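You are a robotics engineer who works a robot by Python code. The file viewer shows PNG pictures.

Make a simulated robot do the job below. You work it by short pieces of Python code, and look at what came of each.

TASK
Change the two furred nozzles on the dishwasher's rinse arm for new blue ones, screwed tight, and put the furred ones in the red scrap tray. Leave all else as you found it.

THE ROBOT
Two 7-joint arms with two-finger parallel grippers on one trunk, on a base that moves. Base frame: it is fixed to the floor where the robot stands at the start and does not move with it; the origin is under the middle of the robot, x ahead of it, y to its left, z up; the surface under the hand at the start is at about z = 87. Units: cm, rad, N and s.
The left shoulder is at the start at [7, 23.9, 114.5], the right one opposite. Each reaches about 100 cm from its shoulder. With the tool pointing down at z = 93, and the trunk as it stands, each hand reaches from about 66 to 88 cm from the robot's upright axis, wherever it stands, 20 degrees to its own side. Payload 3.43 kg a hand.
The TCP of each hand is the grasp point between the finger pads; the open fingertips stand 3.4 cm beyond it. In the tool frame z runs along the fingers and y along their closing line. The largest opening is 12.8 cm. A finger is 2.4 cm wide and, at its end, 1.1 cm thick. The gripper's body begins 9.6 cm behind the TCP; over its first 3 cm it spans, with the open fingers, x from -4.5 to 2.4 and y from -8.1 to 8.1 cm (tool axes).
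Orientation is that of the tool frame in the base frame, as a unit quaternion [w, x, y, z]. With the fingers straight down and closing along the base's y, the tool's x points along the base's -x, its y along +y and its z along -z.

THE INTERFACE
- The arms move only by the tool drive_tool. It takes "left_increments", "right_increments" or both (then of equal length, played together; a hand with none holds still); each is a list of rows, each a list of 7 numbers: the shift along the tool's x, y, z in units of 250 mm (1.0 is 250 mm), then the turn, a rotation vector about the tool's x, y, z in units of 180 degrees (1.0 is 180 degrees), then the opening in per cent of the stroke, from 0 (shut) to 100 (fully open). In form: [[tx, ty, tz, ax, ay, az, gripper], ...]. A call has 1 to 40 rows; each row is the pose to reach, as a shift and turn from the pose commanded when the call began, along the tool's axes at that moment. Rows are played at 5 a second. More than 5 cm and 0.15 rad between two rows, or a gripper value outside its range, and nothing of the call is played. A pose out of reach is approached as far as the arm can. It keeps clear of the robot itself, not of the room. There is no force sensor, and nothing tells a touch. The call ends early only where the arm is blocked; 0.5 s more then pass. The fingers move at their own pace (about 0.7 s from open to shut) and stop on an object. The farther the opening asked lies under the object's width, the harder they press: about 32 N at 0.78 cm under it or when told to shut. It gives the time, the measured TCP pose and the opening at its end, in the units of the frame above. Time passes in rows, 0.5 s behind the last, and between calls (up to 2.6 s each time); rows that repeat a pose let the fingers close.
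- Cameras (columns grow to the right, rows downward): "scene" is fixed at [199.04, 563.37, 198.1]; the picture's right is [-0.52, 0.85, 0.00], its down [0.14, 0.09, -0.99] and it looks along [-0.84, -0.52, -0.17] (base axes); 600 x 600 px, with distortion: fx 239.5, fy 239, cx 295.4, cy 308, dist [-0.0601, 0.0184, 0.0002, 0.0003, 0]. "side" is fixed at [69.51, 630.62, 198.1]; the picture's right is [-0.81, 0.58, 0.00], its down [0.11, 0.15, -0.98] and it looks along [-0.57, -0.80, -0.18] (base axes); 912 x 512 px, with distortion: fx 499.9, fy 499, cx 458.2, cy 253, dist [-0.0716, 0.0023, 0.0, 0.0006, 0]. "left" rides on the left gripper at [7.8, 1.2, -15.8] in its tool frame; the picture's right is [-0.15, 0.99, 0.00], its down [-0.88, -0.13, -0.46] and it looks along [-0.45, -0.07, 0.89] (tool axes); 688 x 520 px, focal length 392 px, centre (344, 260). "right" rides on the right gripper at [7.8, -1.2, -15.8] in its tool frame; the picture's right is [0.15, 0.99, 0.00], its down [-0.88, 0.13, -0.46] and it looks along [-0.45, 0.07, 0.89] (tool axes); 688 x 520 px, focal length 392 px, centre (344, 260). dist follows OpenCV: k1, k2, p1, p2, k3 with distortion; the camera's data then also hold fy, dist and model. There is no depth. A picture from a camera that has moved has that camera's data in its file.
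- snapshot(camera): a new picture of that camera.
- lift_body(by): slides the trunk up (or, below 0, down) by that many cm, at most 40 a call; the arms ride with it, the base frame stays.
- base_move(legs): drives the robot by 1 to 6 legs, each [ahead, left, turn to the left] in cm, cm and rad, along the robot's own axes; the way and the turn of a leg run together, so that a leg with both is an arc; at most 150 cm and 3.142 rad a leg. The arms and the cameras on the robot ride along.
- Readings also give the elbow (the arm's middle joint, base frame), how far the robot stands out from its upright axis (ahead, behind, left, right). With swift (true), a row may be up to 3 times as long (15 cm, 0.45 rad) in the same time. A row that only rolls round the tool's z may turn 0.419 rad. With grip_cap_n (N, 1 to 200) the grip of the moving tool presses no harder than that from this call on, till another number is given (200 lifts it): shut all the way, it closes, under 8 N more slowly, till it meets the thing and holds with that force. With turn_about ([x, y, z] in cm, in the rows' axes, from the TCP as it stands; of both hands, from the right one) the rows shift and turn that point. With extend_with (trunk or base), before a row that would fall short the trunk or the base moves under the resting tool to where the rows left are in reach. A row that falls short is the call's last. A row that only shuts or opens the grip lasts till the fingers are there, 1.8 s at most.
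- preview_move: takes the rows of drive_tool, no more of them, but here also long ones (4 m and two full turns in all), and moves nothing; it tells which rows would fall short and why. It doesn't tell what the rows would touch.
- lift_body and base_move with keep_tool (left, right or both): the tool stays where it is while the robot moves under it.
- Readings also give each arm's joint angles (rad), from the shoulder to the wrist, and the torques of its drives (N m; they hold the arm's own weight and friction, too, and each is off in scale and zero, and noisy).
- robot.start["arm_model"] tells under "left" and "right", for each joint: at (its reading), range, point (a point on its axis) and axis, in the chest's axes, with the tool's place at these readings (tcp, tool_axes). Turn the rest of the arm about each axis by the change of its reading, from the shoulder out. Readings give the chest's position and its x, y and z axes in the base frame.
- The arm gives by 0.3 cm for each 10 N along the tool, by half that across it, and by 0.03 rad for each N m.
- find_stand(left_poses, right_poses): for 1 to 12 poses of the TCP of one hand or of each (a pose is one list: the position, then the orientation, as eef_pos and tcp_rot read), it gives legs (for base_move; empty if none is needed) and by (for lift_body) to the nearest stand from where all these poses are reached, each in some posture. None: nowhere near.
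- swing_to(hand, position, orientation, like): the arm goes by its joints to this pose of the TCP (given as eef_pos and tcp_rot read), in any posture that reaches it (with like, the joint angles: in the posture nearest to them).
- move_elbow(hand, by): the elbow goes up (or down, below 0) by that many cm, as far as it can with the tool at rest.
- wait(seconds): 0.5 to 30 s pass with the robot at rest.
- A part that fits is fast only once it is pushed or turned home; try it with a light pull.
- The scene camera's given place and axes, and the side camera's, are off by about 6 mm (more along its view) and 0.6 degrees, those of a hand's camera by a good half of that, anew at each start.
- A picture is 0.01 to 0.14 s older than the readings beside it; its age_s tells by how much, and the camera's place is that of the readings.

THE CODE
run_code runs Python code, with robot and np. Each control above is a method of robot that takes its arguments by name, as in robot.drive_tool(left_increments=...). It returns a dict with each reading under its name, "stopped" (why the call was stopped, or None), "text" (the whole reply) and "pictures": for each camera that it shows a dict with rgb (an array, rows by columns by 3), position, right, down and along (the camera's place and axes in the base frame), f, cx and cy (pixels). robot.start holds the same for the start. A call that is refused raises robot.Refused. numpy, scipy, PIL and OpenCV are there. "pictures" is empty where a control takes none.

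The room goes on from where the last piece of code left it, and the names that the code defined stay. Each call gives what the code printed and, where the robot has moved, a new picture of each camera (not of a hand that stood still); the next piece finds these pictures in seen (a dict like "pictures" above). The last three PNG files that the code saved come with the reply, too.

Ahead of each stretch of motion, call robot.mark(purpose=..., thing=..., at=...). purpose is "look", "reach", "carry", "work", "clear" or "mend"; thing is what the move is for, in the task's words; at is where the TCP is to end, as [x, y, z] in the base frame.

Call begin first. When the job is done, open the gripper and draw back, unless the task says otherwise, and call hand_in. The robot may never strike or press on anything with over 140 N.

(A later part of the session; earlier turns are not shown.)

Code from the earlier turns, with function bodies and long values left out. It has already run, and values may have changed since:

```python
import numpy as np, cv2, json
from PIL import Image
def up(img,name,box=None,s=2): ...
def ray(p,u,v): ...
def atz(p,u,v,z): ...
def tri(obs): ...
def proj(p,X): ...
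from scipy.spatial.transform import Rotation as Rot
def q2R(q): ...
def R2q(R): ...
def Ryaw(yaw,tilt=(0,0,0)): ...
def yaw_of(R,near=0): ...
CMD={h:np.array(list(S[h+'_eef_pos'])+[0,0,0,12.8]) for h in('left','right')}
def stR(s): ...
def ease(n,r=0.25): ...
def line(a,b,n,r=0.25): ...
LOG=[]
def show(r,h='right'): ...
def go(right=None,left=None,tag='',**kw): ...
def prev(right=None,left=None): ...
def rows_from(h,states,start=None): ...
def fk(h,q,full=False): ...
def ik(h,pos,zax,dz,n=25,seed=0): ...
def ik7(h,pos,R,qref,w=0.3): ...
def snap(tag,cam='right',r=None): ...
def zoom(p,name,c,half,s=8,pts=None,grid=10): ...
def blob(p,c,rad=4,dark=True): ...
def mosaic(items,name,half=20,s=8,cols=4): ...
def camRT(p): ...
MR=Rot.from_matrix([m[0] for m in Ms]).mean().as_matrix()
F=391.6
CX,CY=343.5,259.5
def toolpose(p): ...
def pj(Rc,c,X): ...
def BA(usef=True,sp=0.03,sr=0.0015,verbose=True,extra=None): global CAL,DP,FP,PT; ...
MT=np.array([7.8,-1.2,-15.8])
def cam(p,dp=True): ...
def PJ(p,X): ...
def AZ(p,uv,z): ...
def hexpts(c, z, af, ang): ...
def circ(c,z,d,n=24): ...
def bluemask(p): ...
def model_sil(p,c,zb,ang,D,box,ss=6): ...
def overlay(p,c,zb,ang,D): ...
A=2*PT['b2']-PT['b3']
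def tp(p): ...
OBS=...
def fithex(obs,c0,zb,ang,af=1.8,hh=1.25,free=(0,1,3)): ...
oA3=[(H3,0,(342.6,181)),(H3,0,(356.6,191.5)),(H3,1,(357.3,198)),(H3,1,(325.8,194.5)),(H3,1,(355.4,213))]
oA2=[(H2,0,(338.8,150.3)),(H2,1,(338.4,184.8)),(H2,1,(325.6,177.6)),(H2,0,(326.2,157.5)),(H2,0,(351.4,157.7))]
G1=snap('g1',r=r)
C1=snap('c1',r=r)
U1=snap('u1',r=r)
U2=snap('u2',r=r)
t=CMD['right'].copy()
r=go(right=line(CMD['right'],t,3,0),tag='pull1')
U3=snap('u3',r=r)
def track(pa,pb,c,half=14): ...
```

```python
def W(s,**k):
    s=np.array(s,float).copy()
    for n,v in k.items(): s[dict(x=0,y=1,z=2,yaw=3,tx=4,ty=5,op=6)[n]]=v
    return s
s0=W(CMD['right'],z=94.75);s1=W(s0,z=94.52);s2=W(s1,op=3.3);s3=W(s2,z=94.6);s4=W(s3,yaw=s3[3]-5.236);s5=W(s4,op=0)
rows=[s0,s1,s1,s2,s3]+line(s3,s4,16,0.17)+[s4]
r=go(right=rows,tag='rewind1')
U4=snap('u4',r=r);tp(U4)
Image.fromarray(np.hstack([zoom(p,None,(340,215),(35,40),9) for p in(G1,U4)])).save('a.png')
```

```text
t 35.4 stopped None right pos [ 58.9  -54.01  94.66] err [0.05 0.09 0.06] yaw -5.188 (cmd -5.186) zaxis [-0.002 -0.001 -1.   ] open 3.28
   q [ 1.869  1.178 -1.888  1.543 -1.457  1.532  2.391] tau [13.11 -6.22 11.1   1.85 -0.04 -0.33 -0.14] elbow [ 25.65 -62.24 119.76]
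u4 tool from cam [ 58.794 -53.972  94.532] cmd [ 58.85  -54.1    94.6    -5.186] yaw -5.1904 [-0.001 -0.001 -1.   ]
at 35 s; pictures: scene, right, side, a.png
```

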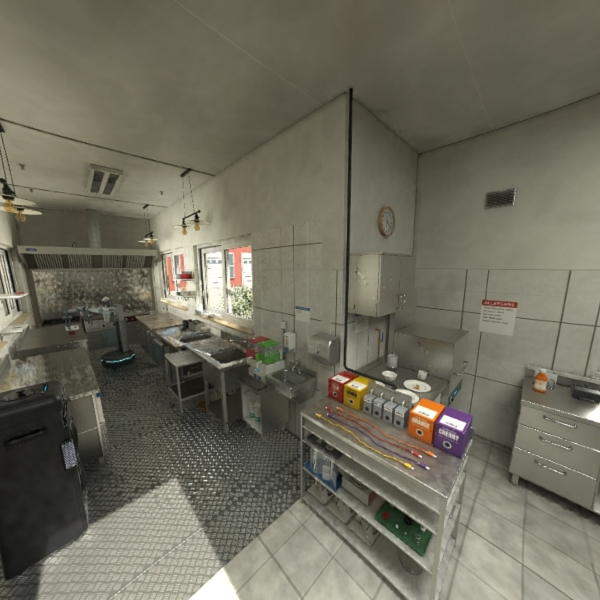

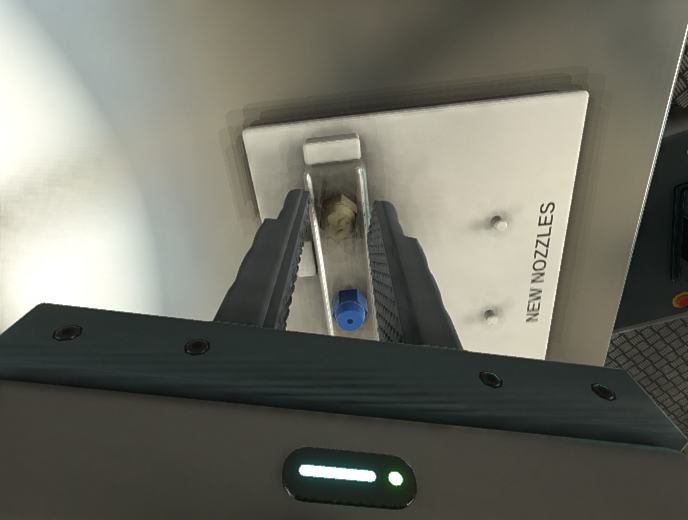

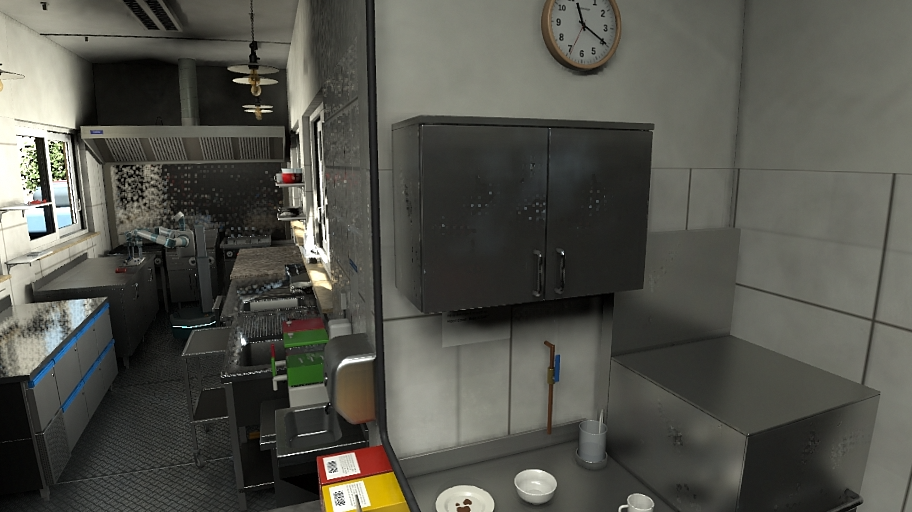

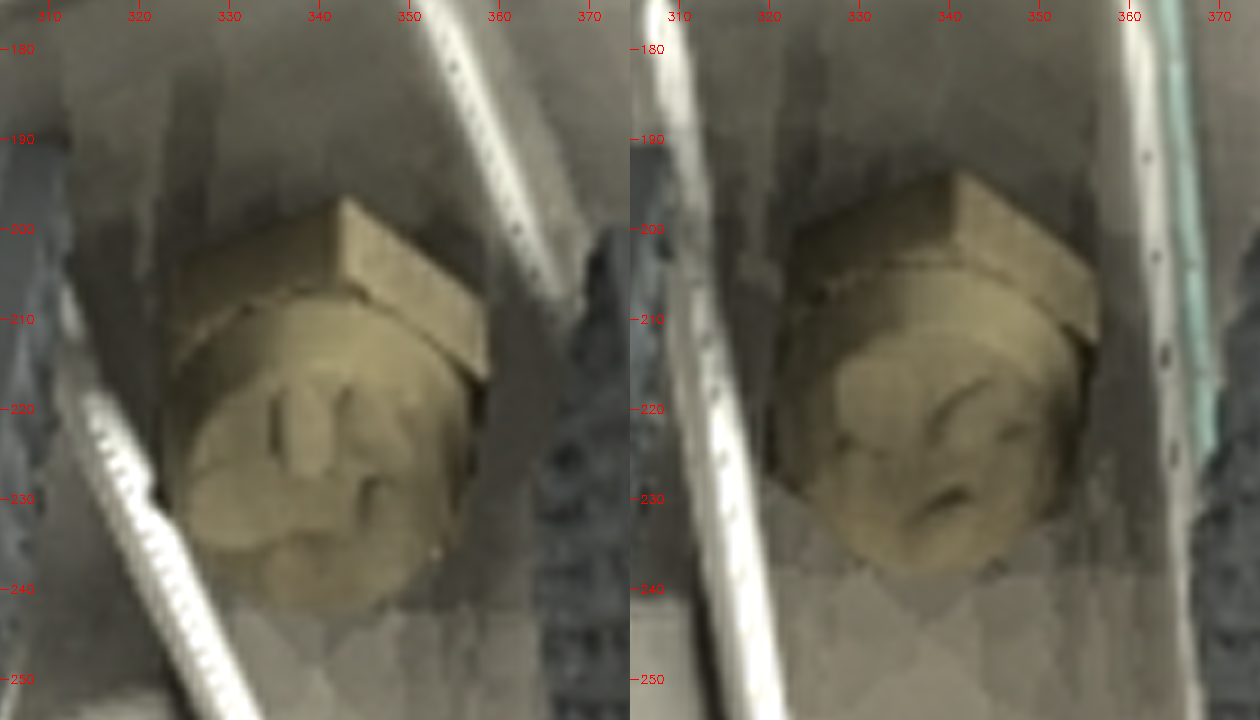

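```python
mosaic([(U4,(499,223),[]),(U4,(491,316),[]),(U4,(350,315),[blob(U4,(350,321))]),(U4,(310,150),[]),(U4,(355,148),[]),(U2,(461,54),[]),(U2,(574,114),[]),(U2,(533,303),[blob(U2,(538,308),5)])],'a.png',half=22,s=8)
print(blob(U4,(350,321),5),blob(U2,(538,308),5),blob(U2,(443.5,270.5),5))
```

```text
[349.587 320.984] [537.711 308.212] [443.58  270.646]
at 35 s; pictures: a.png
```

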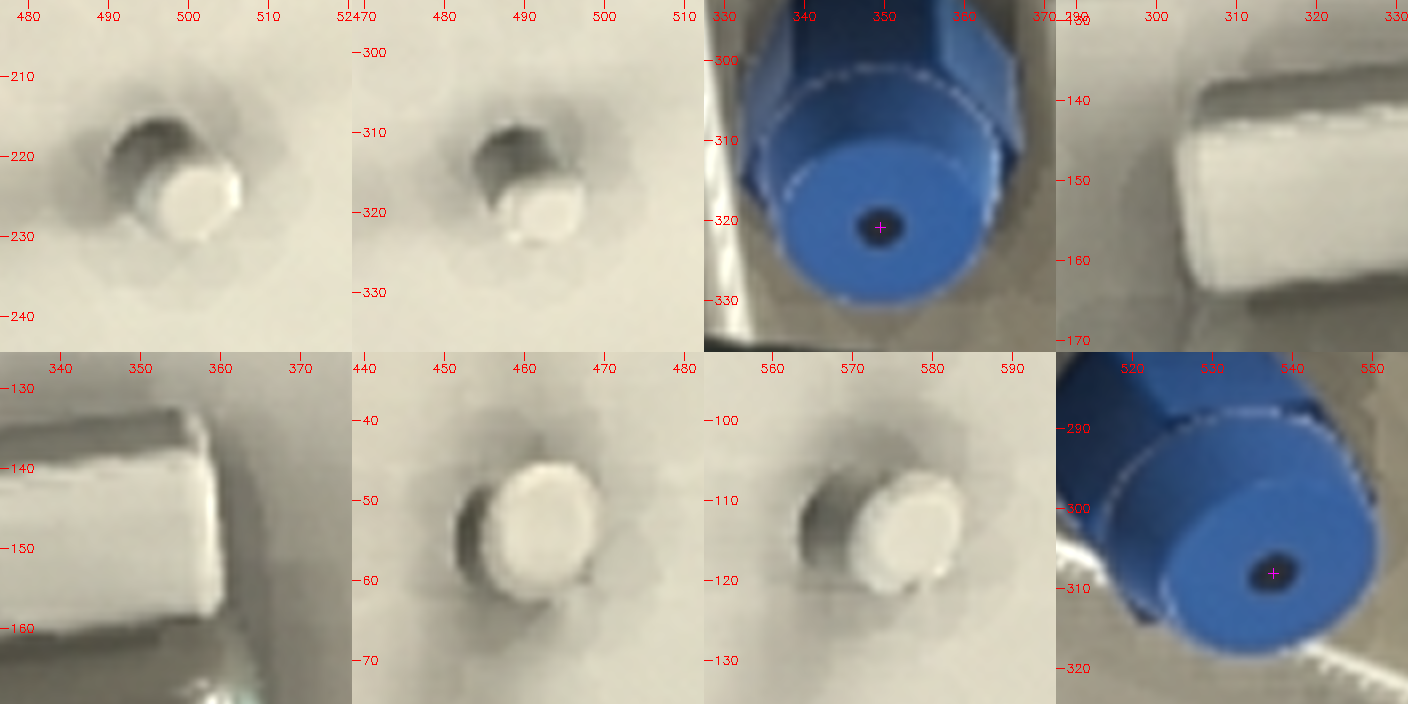

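```python
def toolpose(p):
    Rc,c=camRT(p);R=Rc@MR.T;T=c-R@MT
    R=Rot.from_matrix([R,p['R']]).mean().as_matrix()
    return R,(T+p['tcp'])/2
OBS+=[('u4','p1',(500.8,225.6),.5),('u4','p2',(492.8,319.8),.5),('u4','b2x',(349.587,320.984),.3),
('u4','e_fo',(303,143.8),1),('u4','e_fi',(305,164.3),1),('u4','e_no',(358.7,137.5),1),('u4','e_ni',(360.5,158),1),
('u2','p1',(462.6,53),.6),('u2','p2',(577.2,113.5),.6),('u2','b2y',(443.58,270.646),.3),('u2','b3y',(537.711,308.212),.3)]
keep=OBS
OBS=[(t,{'b2x':'b2','b2y':'b2','b3y':'b3'}.get(n,n),uv,(s if n[-1] not in 'xy' else 1.0)) for t,n,uv,s in keep]
BA(True,sp=0.06,sr=0.0012)
def intool(uv,z):
    d=CAL[0]@np.array([(uv[0]-CX)/F,(uv[1]-CY)/F,1]);return CAL[1]+d*(z-CAL[1][2])/d[2]
for z in(3.45,3.55,3.65,3.75): print(z,'gripped',intool((341.5,196.3),z),intool((341.2,205.3),z-1.25),'now',intool((340.5,193.5),z))
xA=fithex(oA3+oA2,A,90.3,-0.23,free=range(6))
o4=[(U4,0,(340.6,193.6)),(U4,0,(356,205.2)),(U4,1,(356.7,213)),(U4,1,(320.3,227.8))]
for zb in (xA[2],xA[2]+0.15,xA[2]+0.3): fithex(o4,xA,zb,0.05,xA[4],xA[5])
R,T=toolpose(U4);print(T+DP['u4'][:3])
```

```text
cost 22.399873535743883 mount [-0.269  0.375 -0.443 -0.003 -0.003  0.005] sd [0.071 0.04  0.12  0.003 0.002 0.002] fing [ 0.049 -0.039  0.048]
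  b2 [ 60.172 -48.317  92.654] [0.034 0.039 0.133]
  b3 [ 61.516 -42.496  92.705] [0.041 0.055 0.139]
  c1 [ 44.179 -55.394  88.138] [0.073 0.059 0.196]
  e_fi [ 59.679 -57.015  90.068] [0.044 0.042 0.182]
  e_fo [ 59.436 -58.016  89.931] [0.046 0.044 0.191]
  e_ni [ 56.793 -56.38   90.081] [0.042 0.043 0.188]
  e_no [ 56.581 -57.38   90.041] [0.042 0.043 0.191]
  n1 [ 52.177 -33.301  90.351] [0.056 0.076 0.155]
  n2 [ 55.703 -30.279  90.334] [0.061 0.088 0.159]
  p1 [ 50.121 -49.587  89.049] [0.04  0.04  0.149]
  p2 [ 51.687 -42.796  89.06 ] [0.043 0.059 0.151]
  s1 [ 62.146 -53.017  89.991] [0.05  0.049 0.187]
  h1 [-0.016  0.022 -0.042  0.     0.    -0.   ]
  h2 [-0.015  0.029  0.058  0.     0.     0.   ]
  h3 [-0.005 -0.017  0.006 -0.    -0.     0.   ]
  start [ 0.025  0.029  0.013  0.    -0.     0.   ]
  u2 [ 0.048 -0.007 -0.042  0.     0.    -0.001]
  u4 [-0.037 -0.055  0.007 -0.    -0.     0.001]
[-0.1 -0.1  0.1  0.   0.  -0.1 -0.1 -0.   0.1 -0.2 -0.4  0.3  0.  -0.
 -0.  -0.   0.1  0.3  0.3  0.1  0.6  0.1  0.4  0.2 -0.2  0.5 -0.   0.
  0.  -0.1  0.1  0.   0.1 -0.   0.1 -1.3  0.2  0.7  0.   0.1  0.1  0.4
  0.6 -0.3 -0.   0.5 -0.3  0.2  0.5  0.3  0.2 -0.4  0.1 -0.2  0.6  0.2
  0.2 -0.5  0.2 -0.7 -1.2  0.   0.4  0.2 -1.   0.  -0.8 -0.  -1.4  0.1
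 -0.1 -1.1  0.4 -0.1 -0.   1.3 -0.4  0.1  0.2 -0.1 -0.2  0.2  0.1 -0.2
  0.8  0.3  0.6  0.9 -1.2 -1.6 -1.4 -0.1 -0.1 -0.  -0.4 -1.6 -0.1  0.4
  0.5  0.8  1.2  0.2 -0.6  1.  -0.5 -0.  -0.4  0.4  0.5 -0.2  0.2 -0.5]
3.45 gripped [ 1.112 -0.024  3.45 ] [ 1.059 -0.025  2.2  ] now [ 1.255 -0.097  3.45 ]
3.55 gripped [ 1.08 -0.02  3.55] [ 1.024 -0.02   2.3  ] now [ 1.223 -0.093  3.55 ]
3.65 gripped [ 1.047 -0.016  3.65 ] [ 0.989 -0.016  2.4  ] now [ 1.191 -0.089  3.65 ]
3.75 gripped [ 1.014 -0.012  3.75 ] [ 0.954 -0.012  2.5  ] now [ 1.159 -0.085  3.75 ]
hex [ 58.806 -54.121  90.512  -0.207   1.815   1.254] res [ 0.  -0.2 -0.2 -0.6 -0.2 -0.5  0.1 -0.6 -0.7  1.4 -0.5  0.3  0.2 -0.2
 -0.1 -0.2 -0.4  0.7 -0.3  0.2]
hex [ 58.842 -54.054  90.512   0.073   1.815   1.254] res [ 0.1  0.2  0.1 -0.3  0.1  0.  -0.3  0.1]
hex [ 58.824 -54.105  90.662   0.073   1.815   1.254] res [ 0.   0.1  0.2 -0.3  0.2  0.  -0.5  0.2]
hex [ 58.806 -54.157  90.812   0.073   1.815   1.254] res [ 0.  -0.   0.3 -0.4  0.3  0.1 -0.7  0.3]
[ 58.811 -54.046  94.604]
at 35 s; pictures: none, as the robot has not moved
```

```python
s0=W(CMD['right'],y=-54.19,z=94.5,op=2.5);s1=W(s0,op=0)
s2=W(s1,yaw=s1[3]+2.618,z=94.9)
r=go(right=[s0,s1,s1]+line(s1,s2,21,0.14),tag='u5')
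U5=snap('u5',r=r);tp(U5)
def showpts(p,names,name='a.png',extra=[]):
    it=[(p,PJ(p,PT[n])[0],[PJ(p,PT[n])]) for n in names if (np.abs(PJ(p,PT[n])[0]-[344,180])<[344,180]).all()]
    mosaic(it+[(p,c,[]) for c in extra],name,half=22,s=7)
showpts(U5,['b2','b3','p1','p2','e_fi','e_ni','s1'],extra=[(340,215)])
```

```text
t 40.6 stopped None right pos [ 58.96 -54.18  94.86] err [ 0.11  0.01 -0.04] yaw -2.566 (cmd -2.568) zaxis [-0.005 -0.004 -1.   ] open 1.96
   q [ 1.82   1.18  -1.813  1.536 -1.478  1.566 -0.23 ] tau [15.62 -6.19 13.28  1.72  0.1  -0.85 -0.12] elbow [ 25.92 -62.6  118.75]
u5 tool from cam [ 58.93  -54.226  94.827] cmd [ 58.85  -54.19   94.9    -2.568] yaw -2.5671 [-0.005 -0.002 -1.   ]
at 41 s; pictures: scene, right, side, a.png
```

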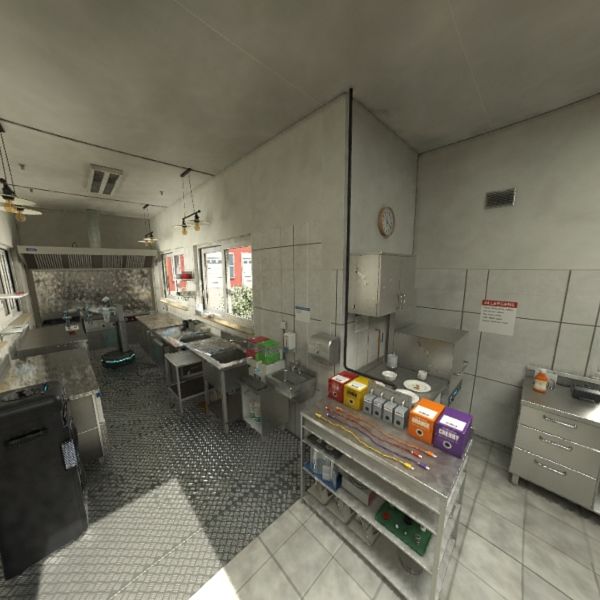

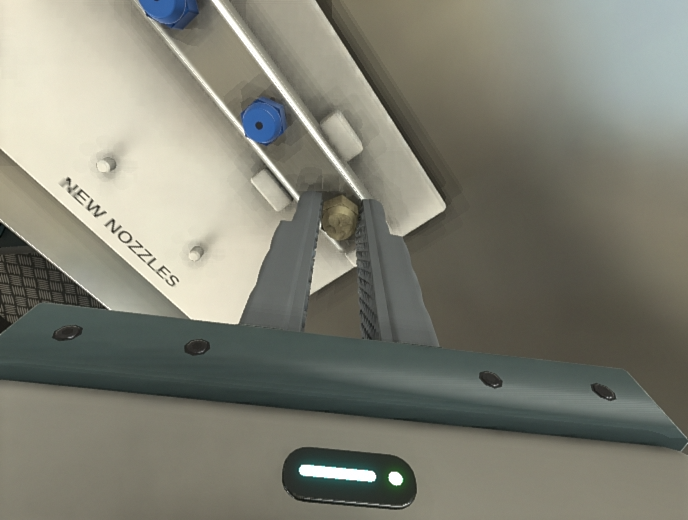

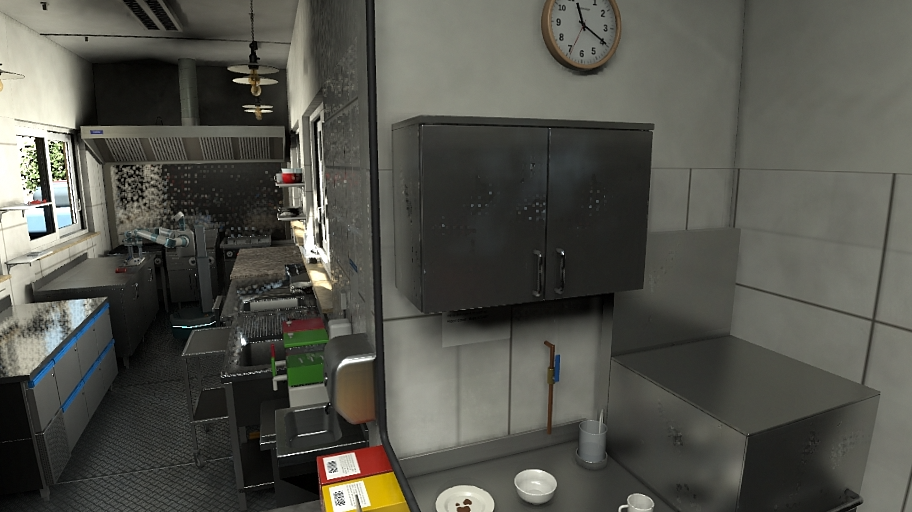

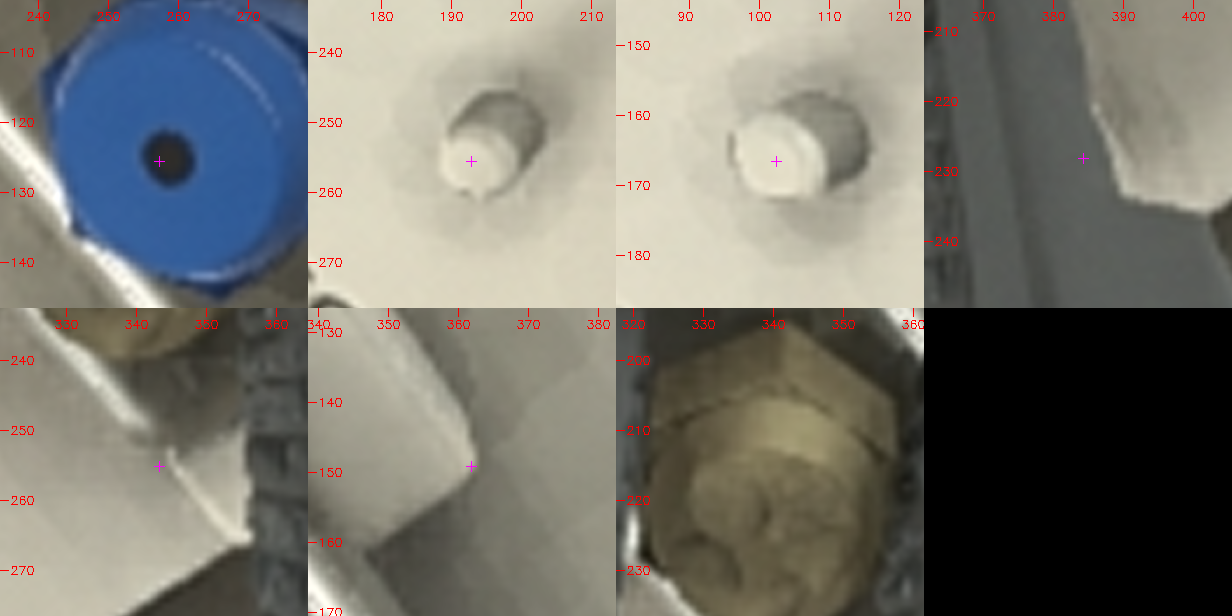

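```python
s1=CMD['right'];s2=W(s1,yaw=0.05,z=95.1,y=-54.14)
r=go(right=line(s1,s2,21,0.14),tag='u6')
U6=snap('u6',r=r);tp(U6)
for n,c,X in[('pin1',(461,54),PT['p1']),('pin2',(574,114),PT['p2']),('text',(600,50),None),('block',(408,187),AZ(U2,(408,187),90)),('b2',(440,262),PT['b2']),('b3',(532,299),PT['b3']),('hub',(617,330),AZ(U2,(617,330),91.5)),('noz',(340,215),None)]:
    print(n,track(U2,U6,c),'per 1mm hand rise',None if X is None else (PJ(U2,X-[0,0,0.1])-PJ(U2,X))[0])
Image.fromarray(np.vstack([zoom(p,None,(380,225),(110,60),5) for p in(U2,U6)])).save('a.png')
```

```text
t 45.2 stopped None right pos [ 58.92 -54.23  95.  ] err [ 0.07 -0.09 -0.1 ] yaw 0.054 (cmd 0.050) zaxis [ 0.  0. -1.] open 1.96
   q [ 1.805  1.185 -1.78   1.536 -1.485  1.578 -2.854] tau [14.34 -3.46 11.55  0.86 -0.94  0.5  -0.14] elbow [ 25.66 -62.36 118.42]
u6 tool from cam [ 58.883 -54.25   94.955] cmd [ 58.85 -54.14  95.1    0.05] yaw 0.0539 [-0.001 -0.    -1.   ]
pin1 [1.324 0.093] per 1mm hand rise [-0.542  0.029]
pin2 [-1.812  0.307] per 1mm hand rise [-1.004 -0.236]
text [-1.67   1.464] per 1mm hand rise None
block [ 0.968 -1.835] per 1mm hand rise [-0.26 -0.53]
b2 [-1.555 -3.246] per 1mm hand rise [-0.417 -0.901]
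b3 [-4.033 -3.181] per 1mm hand rise [-0.781 -1.018]
hub [-6.418 -3.149] per 1mm hand rise [-1.012 -1.008]
noz [ 0.19  -2.359] per 1mm hand rise None
at 45 s; pictures: scene, right, side, a.png
```

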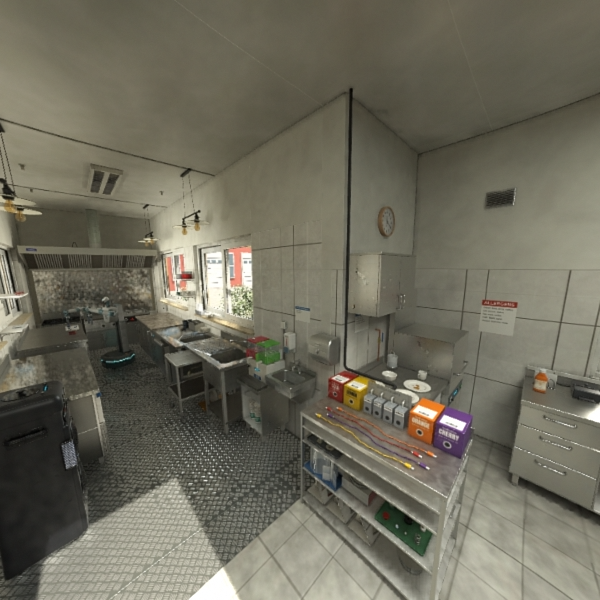

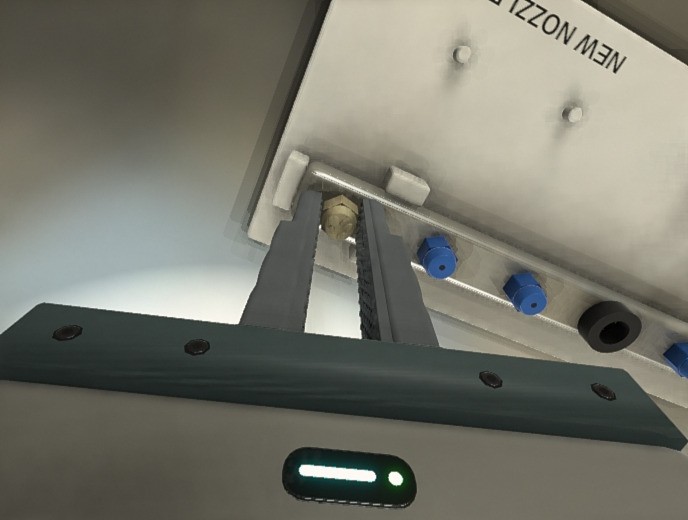

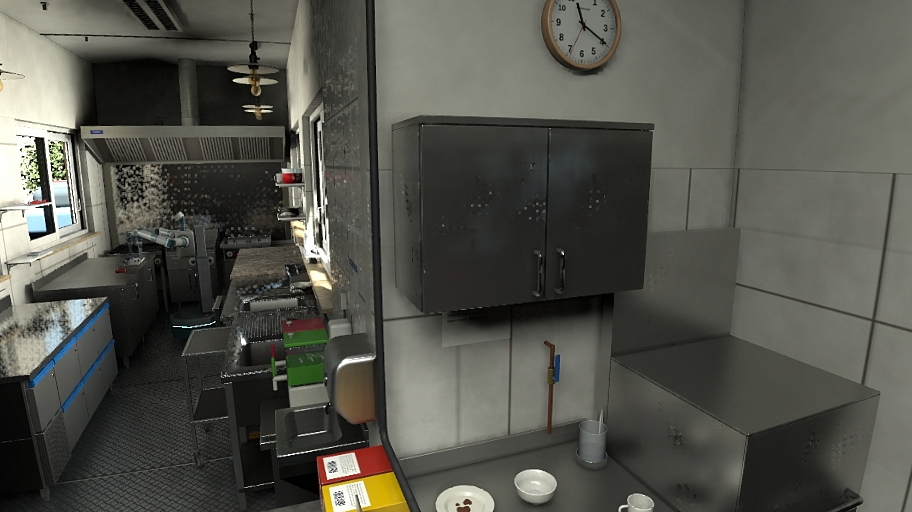

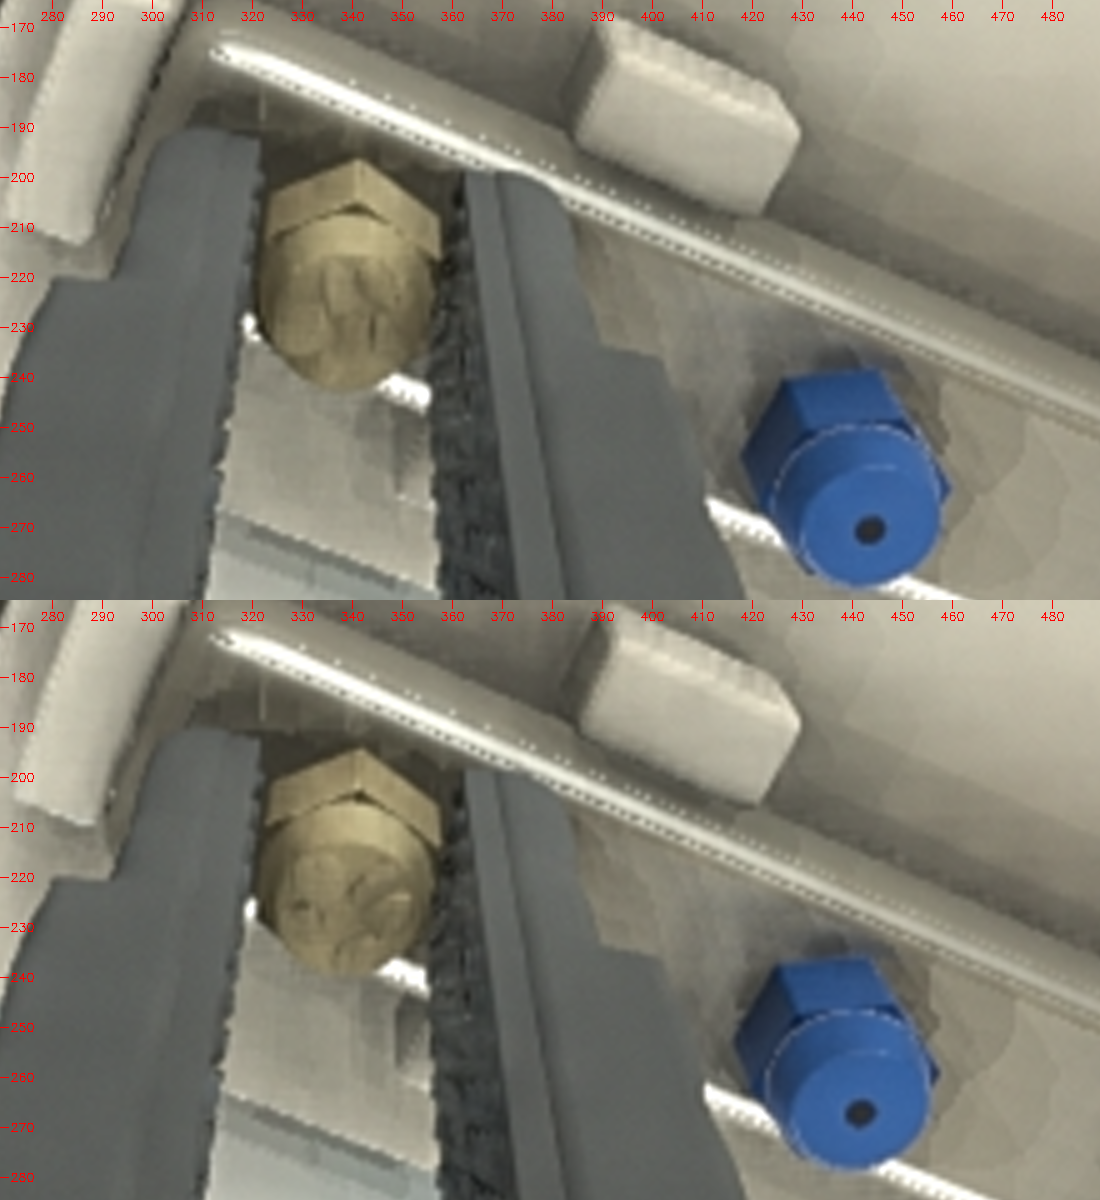

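```python
t=W(CMD['right'],z=95.45,y=-54.2,x=58.88)
r=go(right=line(CMD['right'],t,2,0),tag='pull2')
U7=snap('u7',r=r);tp(U7)
for n,c,X in[('pin1',(461,54),PT['p1']),('pin2',(574,114),PT['p2']),('text',(600,50),None),('block',(408,187),AZ(U2,(408,187),90)),('b2',(440,262),PT['b2']),('b3',(532,299),PT['b3']),('hub',(617,330),AZ(U2,(617,330),91.5)),('noz',(340,215),None)]:
    print(n,track(U6,U7,c),'per 1mm hand rise',None if X is None else (PJ(U2,X-[0,0,0.1])-PJ(U2,X))[0])
Image.fromarray(np.vstack([zoom(p,None,(380,225),(110,60),5) for p in(U6,U7)])).save('a.png')
```

```text
t 45.8 stopped None right pos [ 59.   -54.08  95.2 ] err [ 0.12  0.12 -0.25] yaw 0.054 (cmd 0.050) zaxis [-0.004 -0.002 -1.   ] open 1.96
   q [ 1.806  1.183 -1.778  1.536 -1.485  1.587 -2.852] tau [15.79 -3.11 12.39  0.9  -1.37  0.48 -0.1 ] elbow [ 25.8  -62.34 118.23]
u7 tool from cam [ 58.966 -54.119  95.161] cmd [ 58.88 -54.2   95.45   0.05] yaw 0.0534 [-0.004 -0.002 -1.   ]
pin1 [-1.867  1.498] per 1mm hand rise [-0.542  0.029]
pin2 [-2.508  0.881] per 1mm hand rise [-1.004 -0.236]
text [-3.285  1.712] per 1mm hand rise None
block [0.666 0.317] per 1mm hand rise [-0.26 -0.53]
b2 [-0.11   0.248] per 1mm hand rise [-0.417 -0.901]
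b3 [-0.287  0.363] per 1mm hand rise [-0.781 -1.018]
hub [-0.653  0.38 ] per 1mm hand rise [-1.012 -1.008]
noz [ 0.069 -0.017] per 1mm hand rise None
at 46 s; pictures: scene, side, a.png
```

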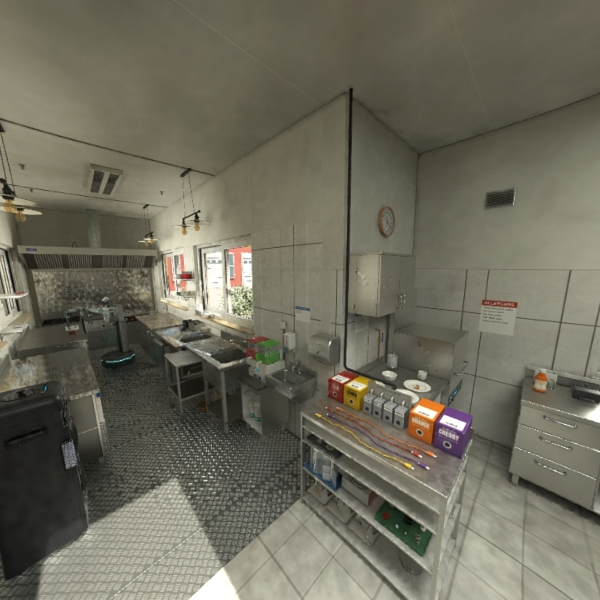

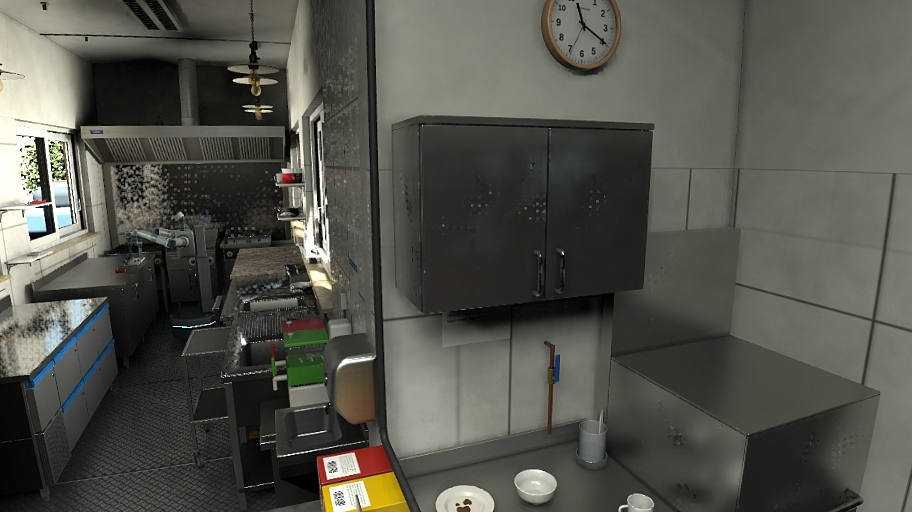

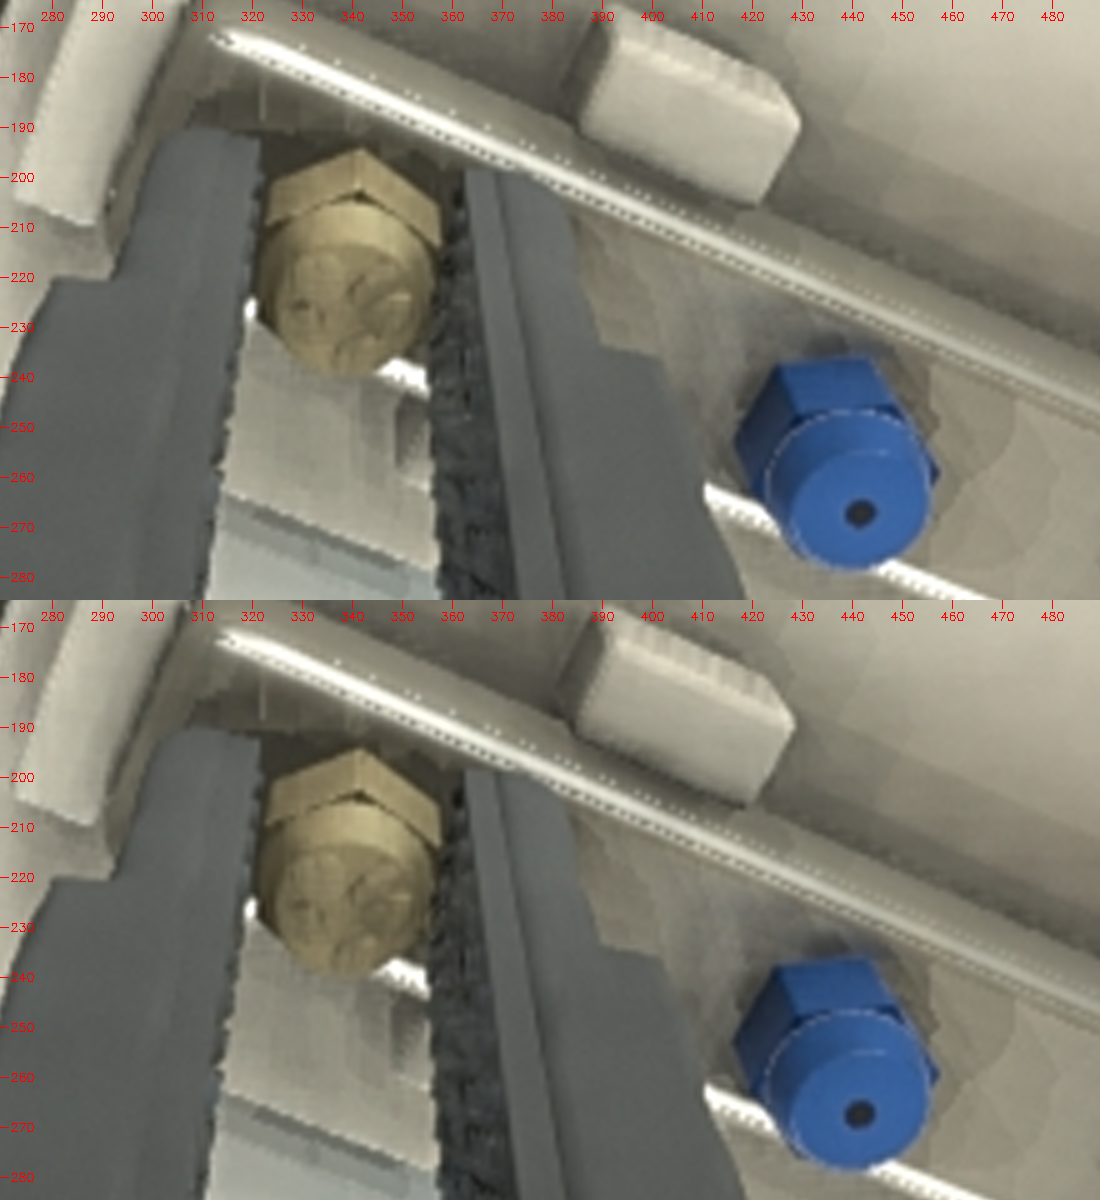

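```python
def jac(q,h='right',tip=3.0):
    P,R,pts=fk(h,q,True);J=np.zeros((6,7))
    X=P+R[:,2]*tip
    for i in range(7):
        dq=np.array(q,float).copy();dq[i]+=1e-5;P2,R2=fk(h,dq)
        J[:3,i]=(P2+R2[:,2]*tip-X)/1e-5/100;J[3:,i]=Rot.from_matrix(R2@R.T).as_rotvec()/1e-5
    return J
def force(r,tau0):
    J=jac(r['right_joint angles']);d=np.array(r['right_joint torques'])-tau0
    w=1/np.array([0.6,0.6,0.6,0.35,0.1,0.1])
    Fx=np.linalg.lstsq((-J[:3,:6].T)*w[:,None],d[:6]*w,rcond=None)[0]
    return Fx,d[:6]+J[:3,:6].T@Fx
tau0=np.array([13.4,-6.4,11.3,2.1,-0.03,-0.27,-0.1])
for tag,r,c in LOG: 
    Fx,res=force(r,tau0);print('%-8s'%tag,'cmd',c[:4],'F on hand',np.round(Fx,1),'res',np.round(res,1),'t7',r['right_joint torques'][6])
```

```text
h2       cmd [ 58.3 -54.1 102.5  -3.5] F on hand [ 0.1 -0.2 -0.2] res [ 0.1 -0.9 -0.4  0.  -0.   0. ] t7 -0.07
h3       cmd [ 58.85  -54.2    97.3    -5.466] F on hand [ 0.1 -0.1  0.3] res [ 0.  -0.3 -0.1  0.1 -0.   0. ] t7 -0.11
g1       cmd [ 58.85  -54.08   94.1    -5.455] F on hand [-0.9  1.   2.3] res [ 0.2  0.1 -0.3 -0.1  0.  -0. ] t7 -0.16
closeA   cmd [ 58.83  -54.1    94.35   -5.455] F on hand [ 0.5  0.9 -2.6] res [ 0.   0.4  0.2  0.3 -0.  -0. ] t7 -0.06
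u1       cmd [ 58.83  -54.1    94.43   -4.408] F on hand [-0.8  2.3 -2.3] res [-0.1  0.8  0.3 -0.   0.  -0. ] t7 -0.18
u2       cmd [ 58.85 -54.1   94.6    0.05] F on hand [ 0.9  0.9 -2.1] res [-0.   1.3  0.4  0.6 -0.  -0. ] t7 -0.12
pull1    cmd [ 58.85 -54.1   95.     0.05] F on hand [ 0.9  0.2 -3.8] res [ 0.3  2.1  0.1  0.6  0.  -0.1] t7 -0.05
rewind1  cmd [ 58.85  -54.1    94.6    -5.186] F on hand [-0.2  0.1  0.6] res [-0.   0.2 -0.  -0.2  0.  -0. ] t7 -0.14
u5       cmd [ 58.85  -54.19   94.9    -2.568] F on hand [-1.8 -0.9 -3.5] res [ 0.   1.4  0.2 -0.3  0.1 -0.1] t7 -0.12
u6       cmd [ 58.85 -54.14  95.1    0.05] F on hand [ 1.7  4.3 -2.6] res [-0.1  0.7  0.2  0.   0.  -0. ] t7 -0.14
pull2    cmd [ 58.88 -54.2   95.45   0.05] F on hand [ 1.1  5.6 -5. ] res [ 0.1  0.8  0.2  0.6 -0.  -0. ] t7 -0.1
at 46 s; pictures: none, as the robot has not moved
```

```python
s0=W(CMD['right'],z=95.0,y=-54.1,x=58.85);s1=W(s0,z=94.68);s2=W(s1,op=3.3);s3=W(s2,z=94.6);s4=W(s3,yaw=s3[3]-5.236)
rows=[s0,s1,s1,s2,s3]+line(s3,s4,16,0.17)
r=go(right=rows,tag='rewind2');print(force(r,tau0)[0])
U8=snap('u8',r=r);tp(U8)
for n,c in[('pin1',(500,224)),('pin2',(491,318)),('endblock',(332,150)),('b2',(350,312)),('noz',(339,215))]: print(n,track(U4,U8,c))
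Image.fromarray(np.hstack([zoom(p,None,(340,215),(35,40),9) for p in(U4,U8)])).save('a.png')
```

```text
t 50.6 stopped None right pos [ 58.92 -54.05  94.54] err [ 0.07  0.05 -0.06] yaw -5.185 (cmd -5.186) zaxis [-0.001  0.006 -1.   ] open 3.29
   q [ 1.866  1.176 -1.883  1.536 -1.456  1.532  2.382] tau [12.92 -6.16 11.33  1.75  0.04 -0.14 -0.08] elbow [ 25.72 -62.07 119.13]
[0.5   0.059 0.223]
u8 tool from cam [ 58.872 -54.027  94.459] cmd [ 58.85  -54.1    94.6    -5.186] yaw -5.1854 [-0.002  0.005 -1.   ]
pin1 [2.2   1.044]
pin2 [0.994 1.039]
endblock [ 4.718 -0.058]
b2 [1.656 0.666]
noz [2.798 0.33 ]
at 51 s; pictures: scene, right, side, a.png
```

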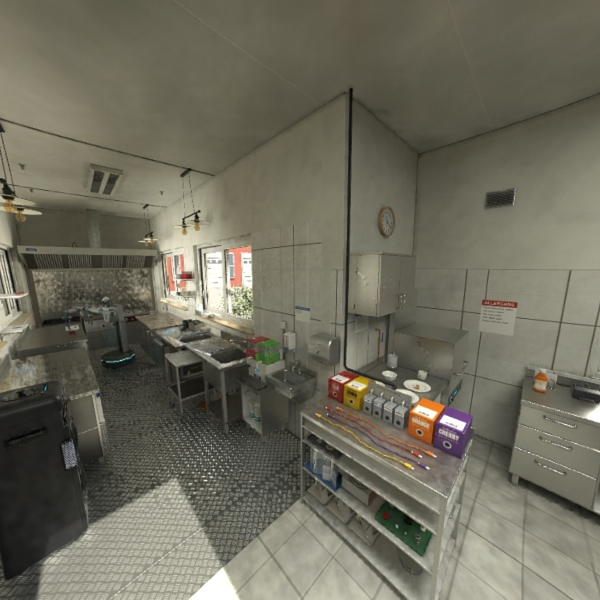

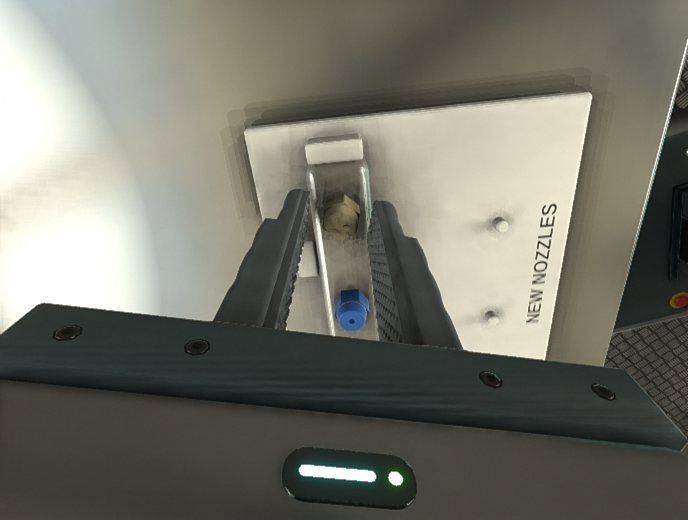

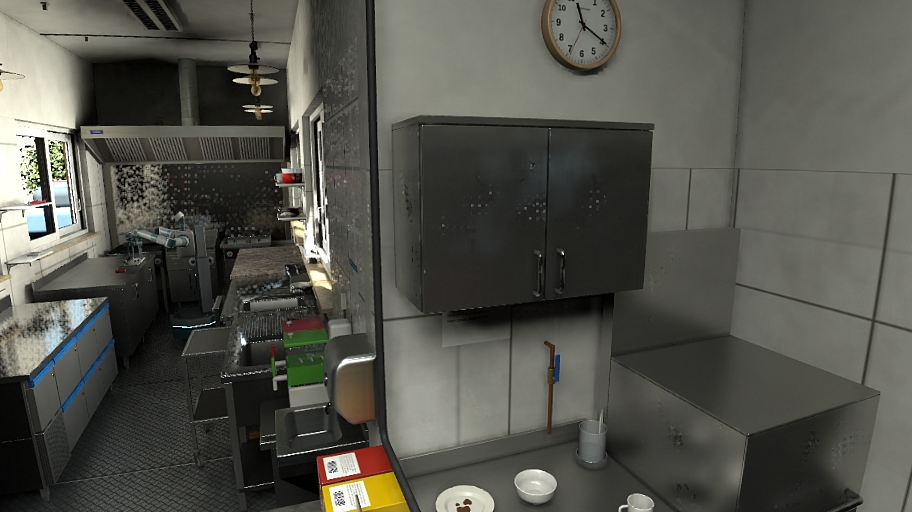

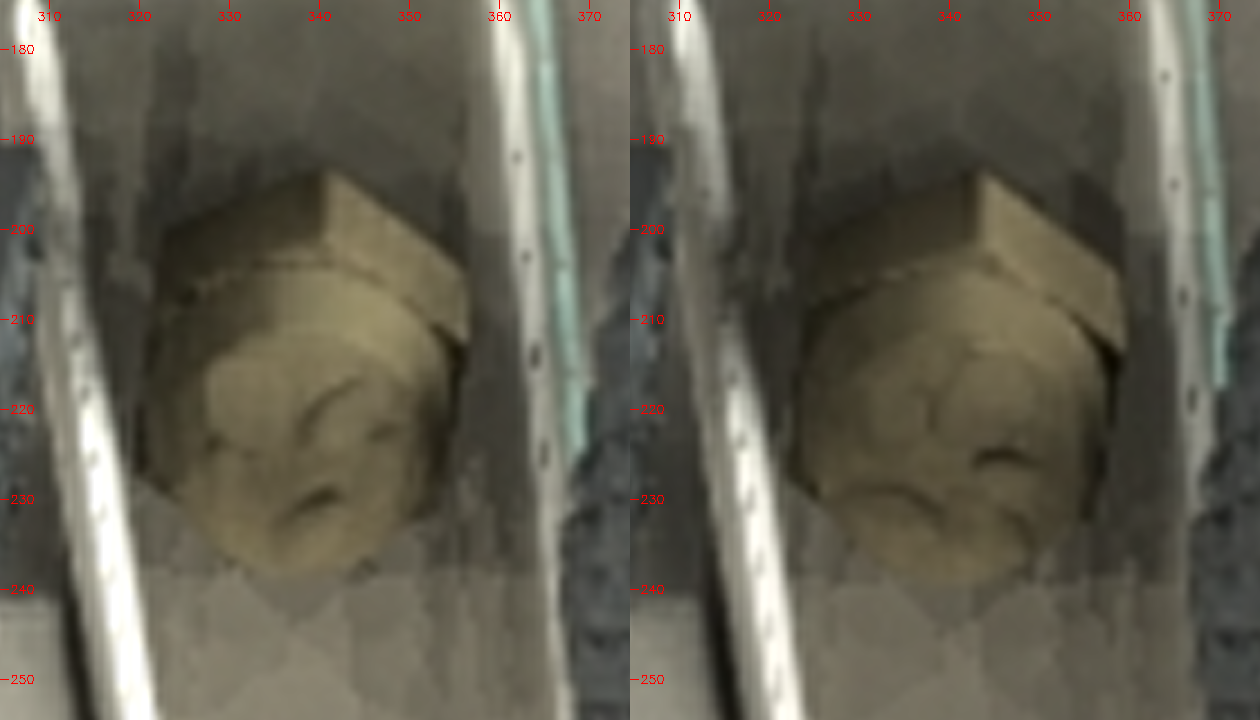

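```python
s0=W(CMD['right'],x=58.81,y=-54.1,z=94.55,op=2.5);s1=W(s0,op=0)
s2=W(s1,z=94.95)
r=go(right=[s0,s1,s1,W(s1,z=94.75),s2],tag='u9');print(force(r,tau0)[0])
U9=snap('u9',r=r);tp(U9)
for n,c in[('pin1',(501,225)),('pin2',(492,319)),('endblock',(308,150)),('b2',(352,312)),('noz',(342,215))]: print(n,track(U8,U9,c,10))
Image.fromarray(np.hstack([zoom(p,None,(345,235),(45,105),5) for p in(U8,U9)])).save('a.png')
```

```text
t 52.5 stopped None right pos [ 58.81 -54.12  94.76] err [ 0.   -0.02 -0.19] yaw -5.185 (cmd -5.186) zaxis [ 0.  0. -1.] open 1.99
   q [ 1.869  1.178 -1.881  1.543 -1.459  1.539  2.389] tau [14.78 -6.66 12.52  2.23  0.14 -0.31 -0.02] elbow [ 25.59 -62.43 119.37]
[ 0.112 -0.639 -2.809]
u9 tool from cam [ 58.795 -54.139  94.73 ] cmd [ 58.81  -54.1    94.95   -5.186] yaw -5.1858 [-0. -0. -1.]
pin1 [-2.663 -0.161]
pin2 [-1.73  -0.639]
endblock [-1.418  0.698]
b2 [-0.775  1.007]
noz [ 1.581 -7.968]
at 53 s; pictures: scene, right, side, a.png
```

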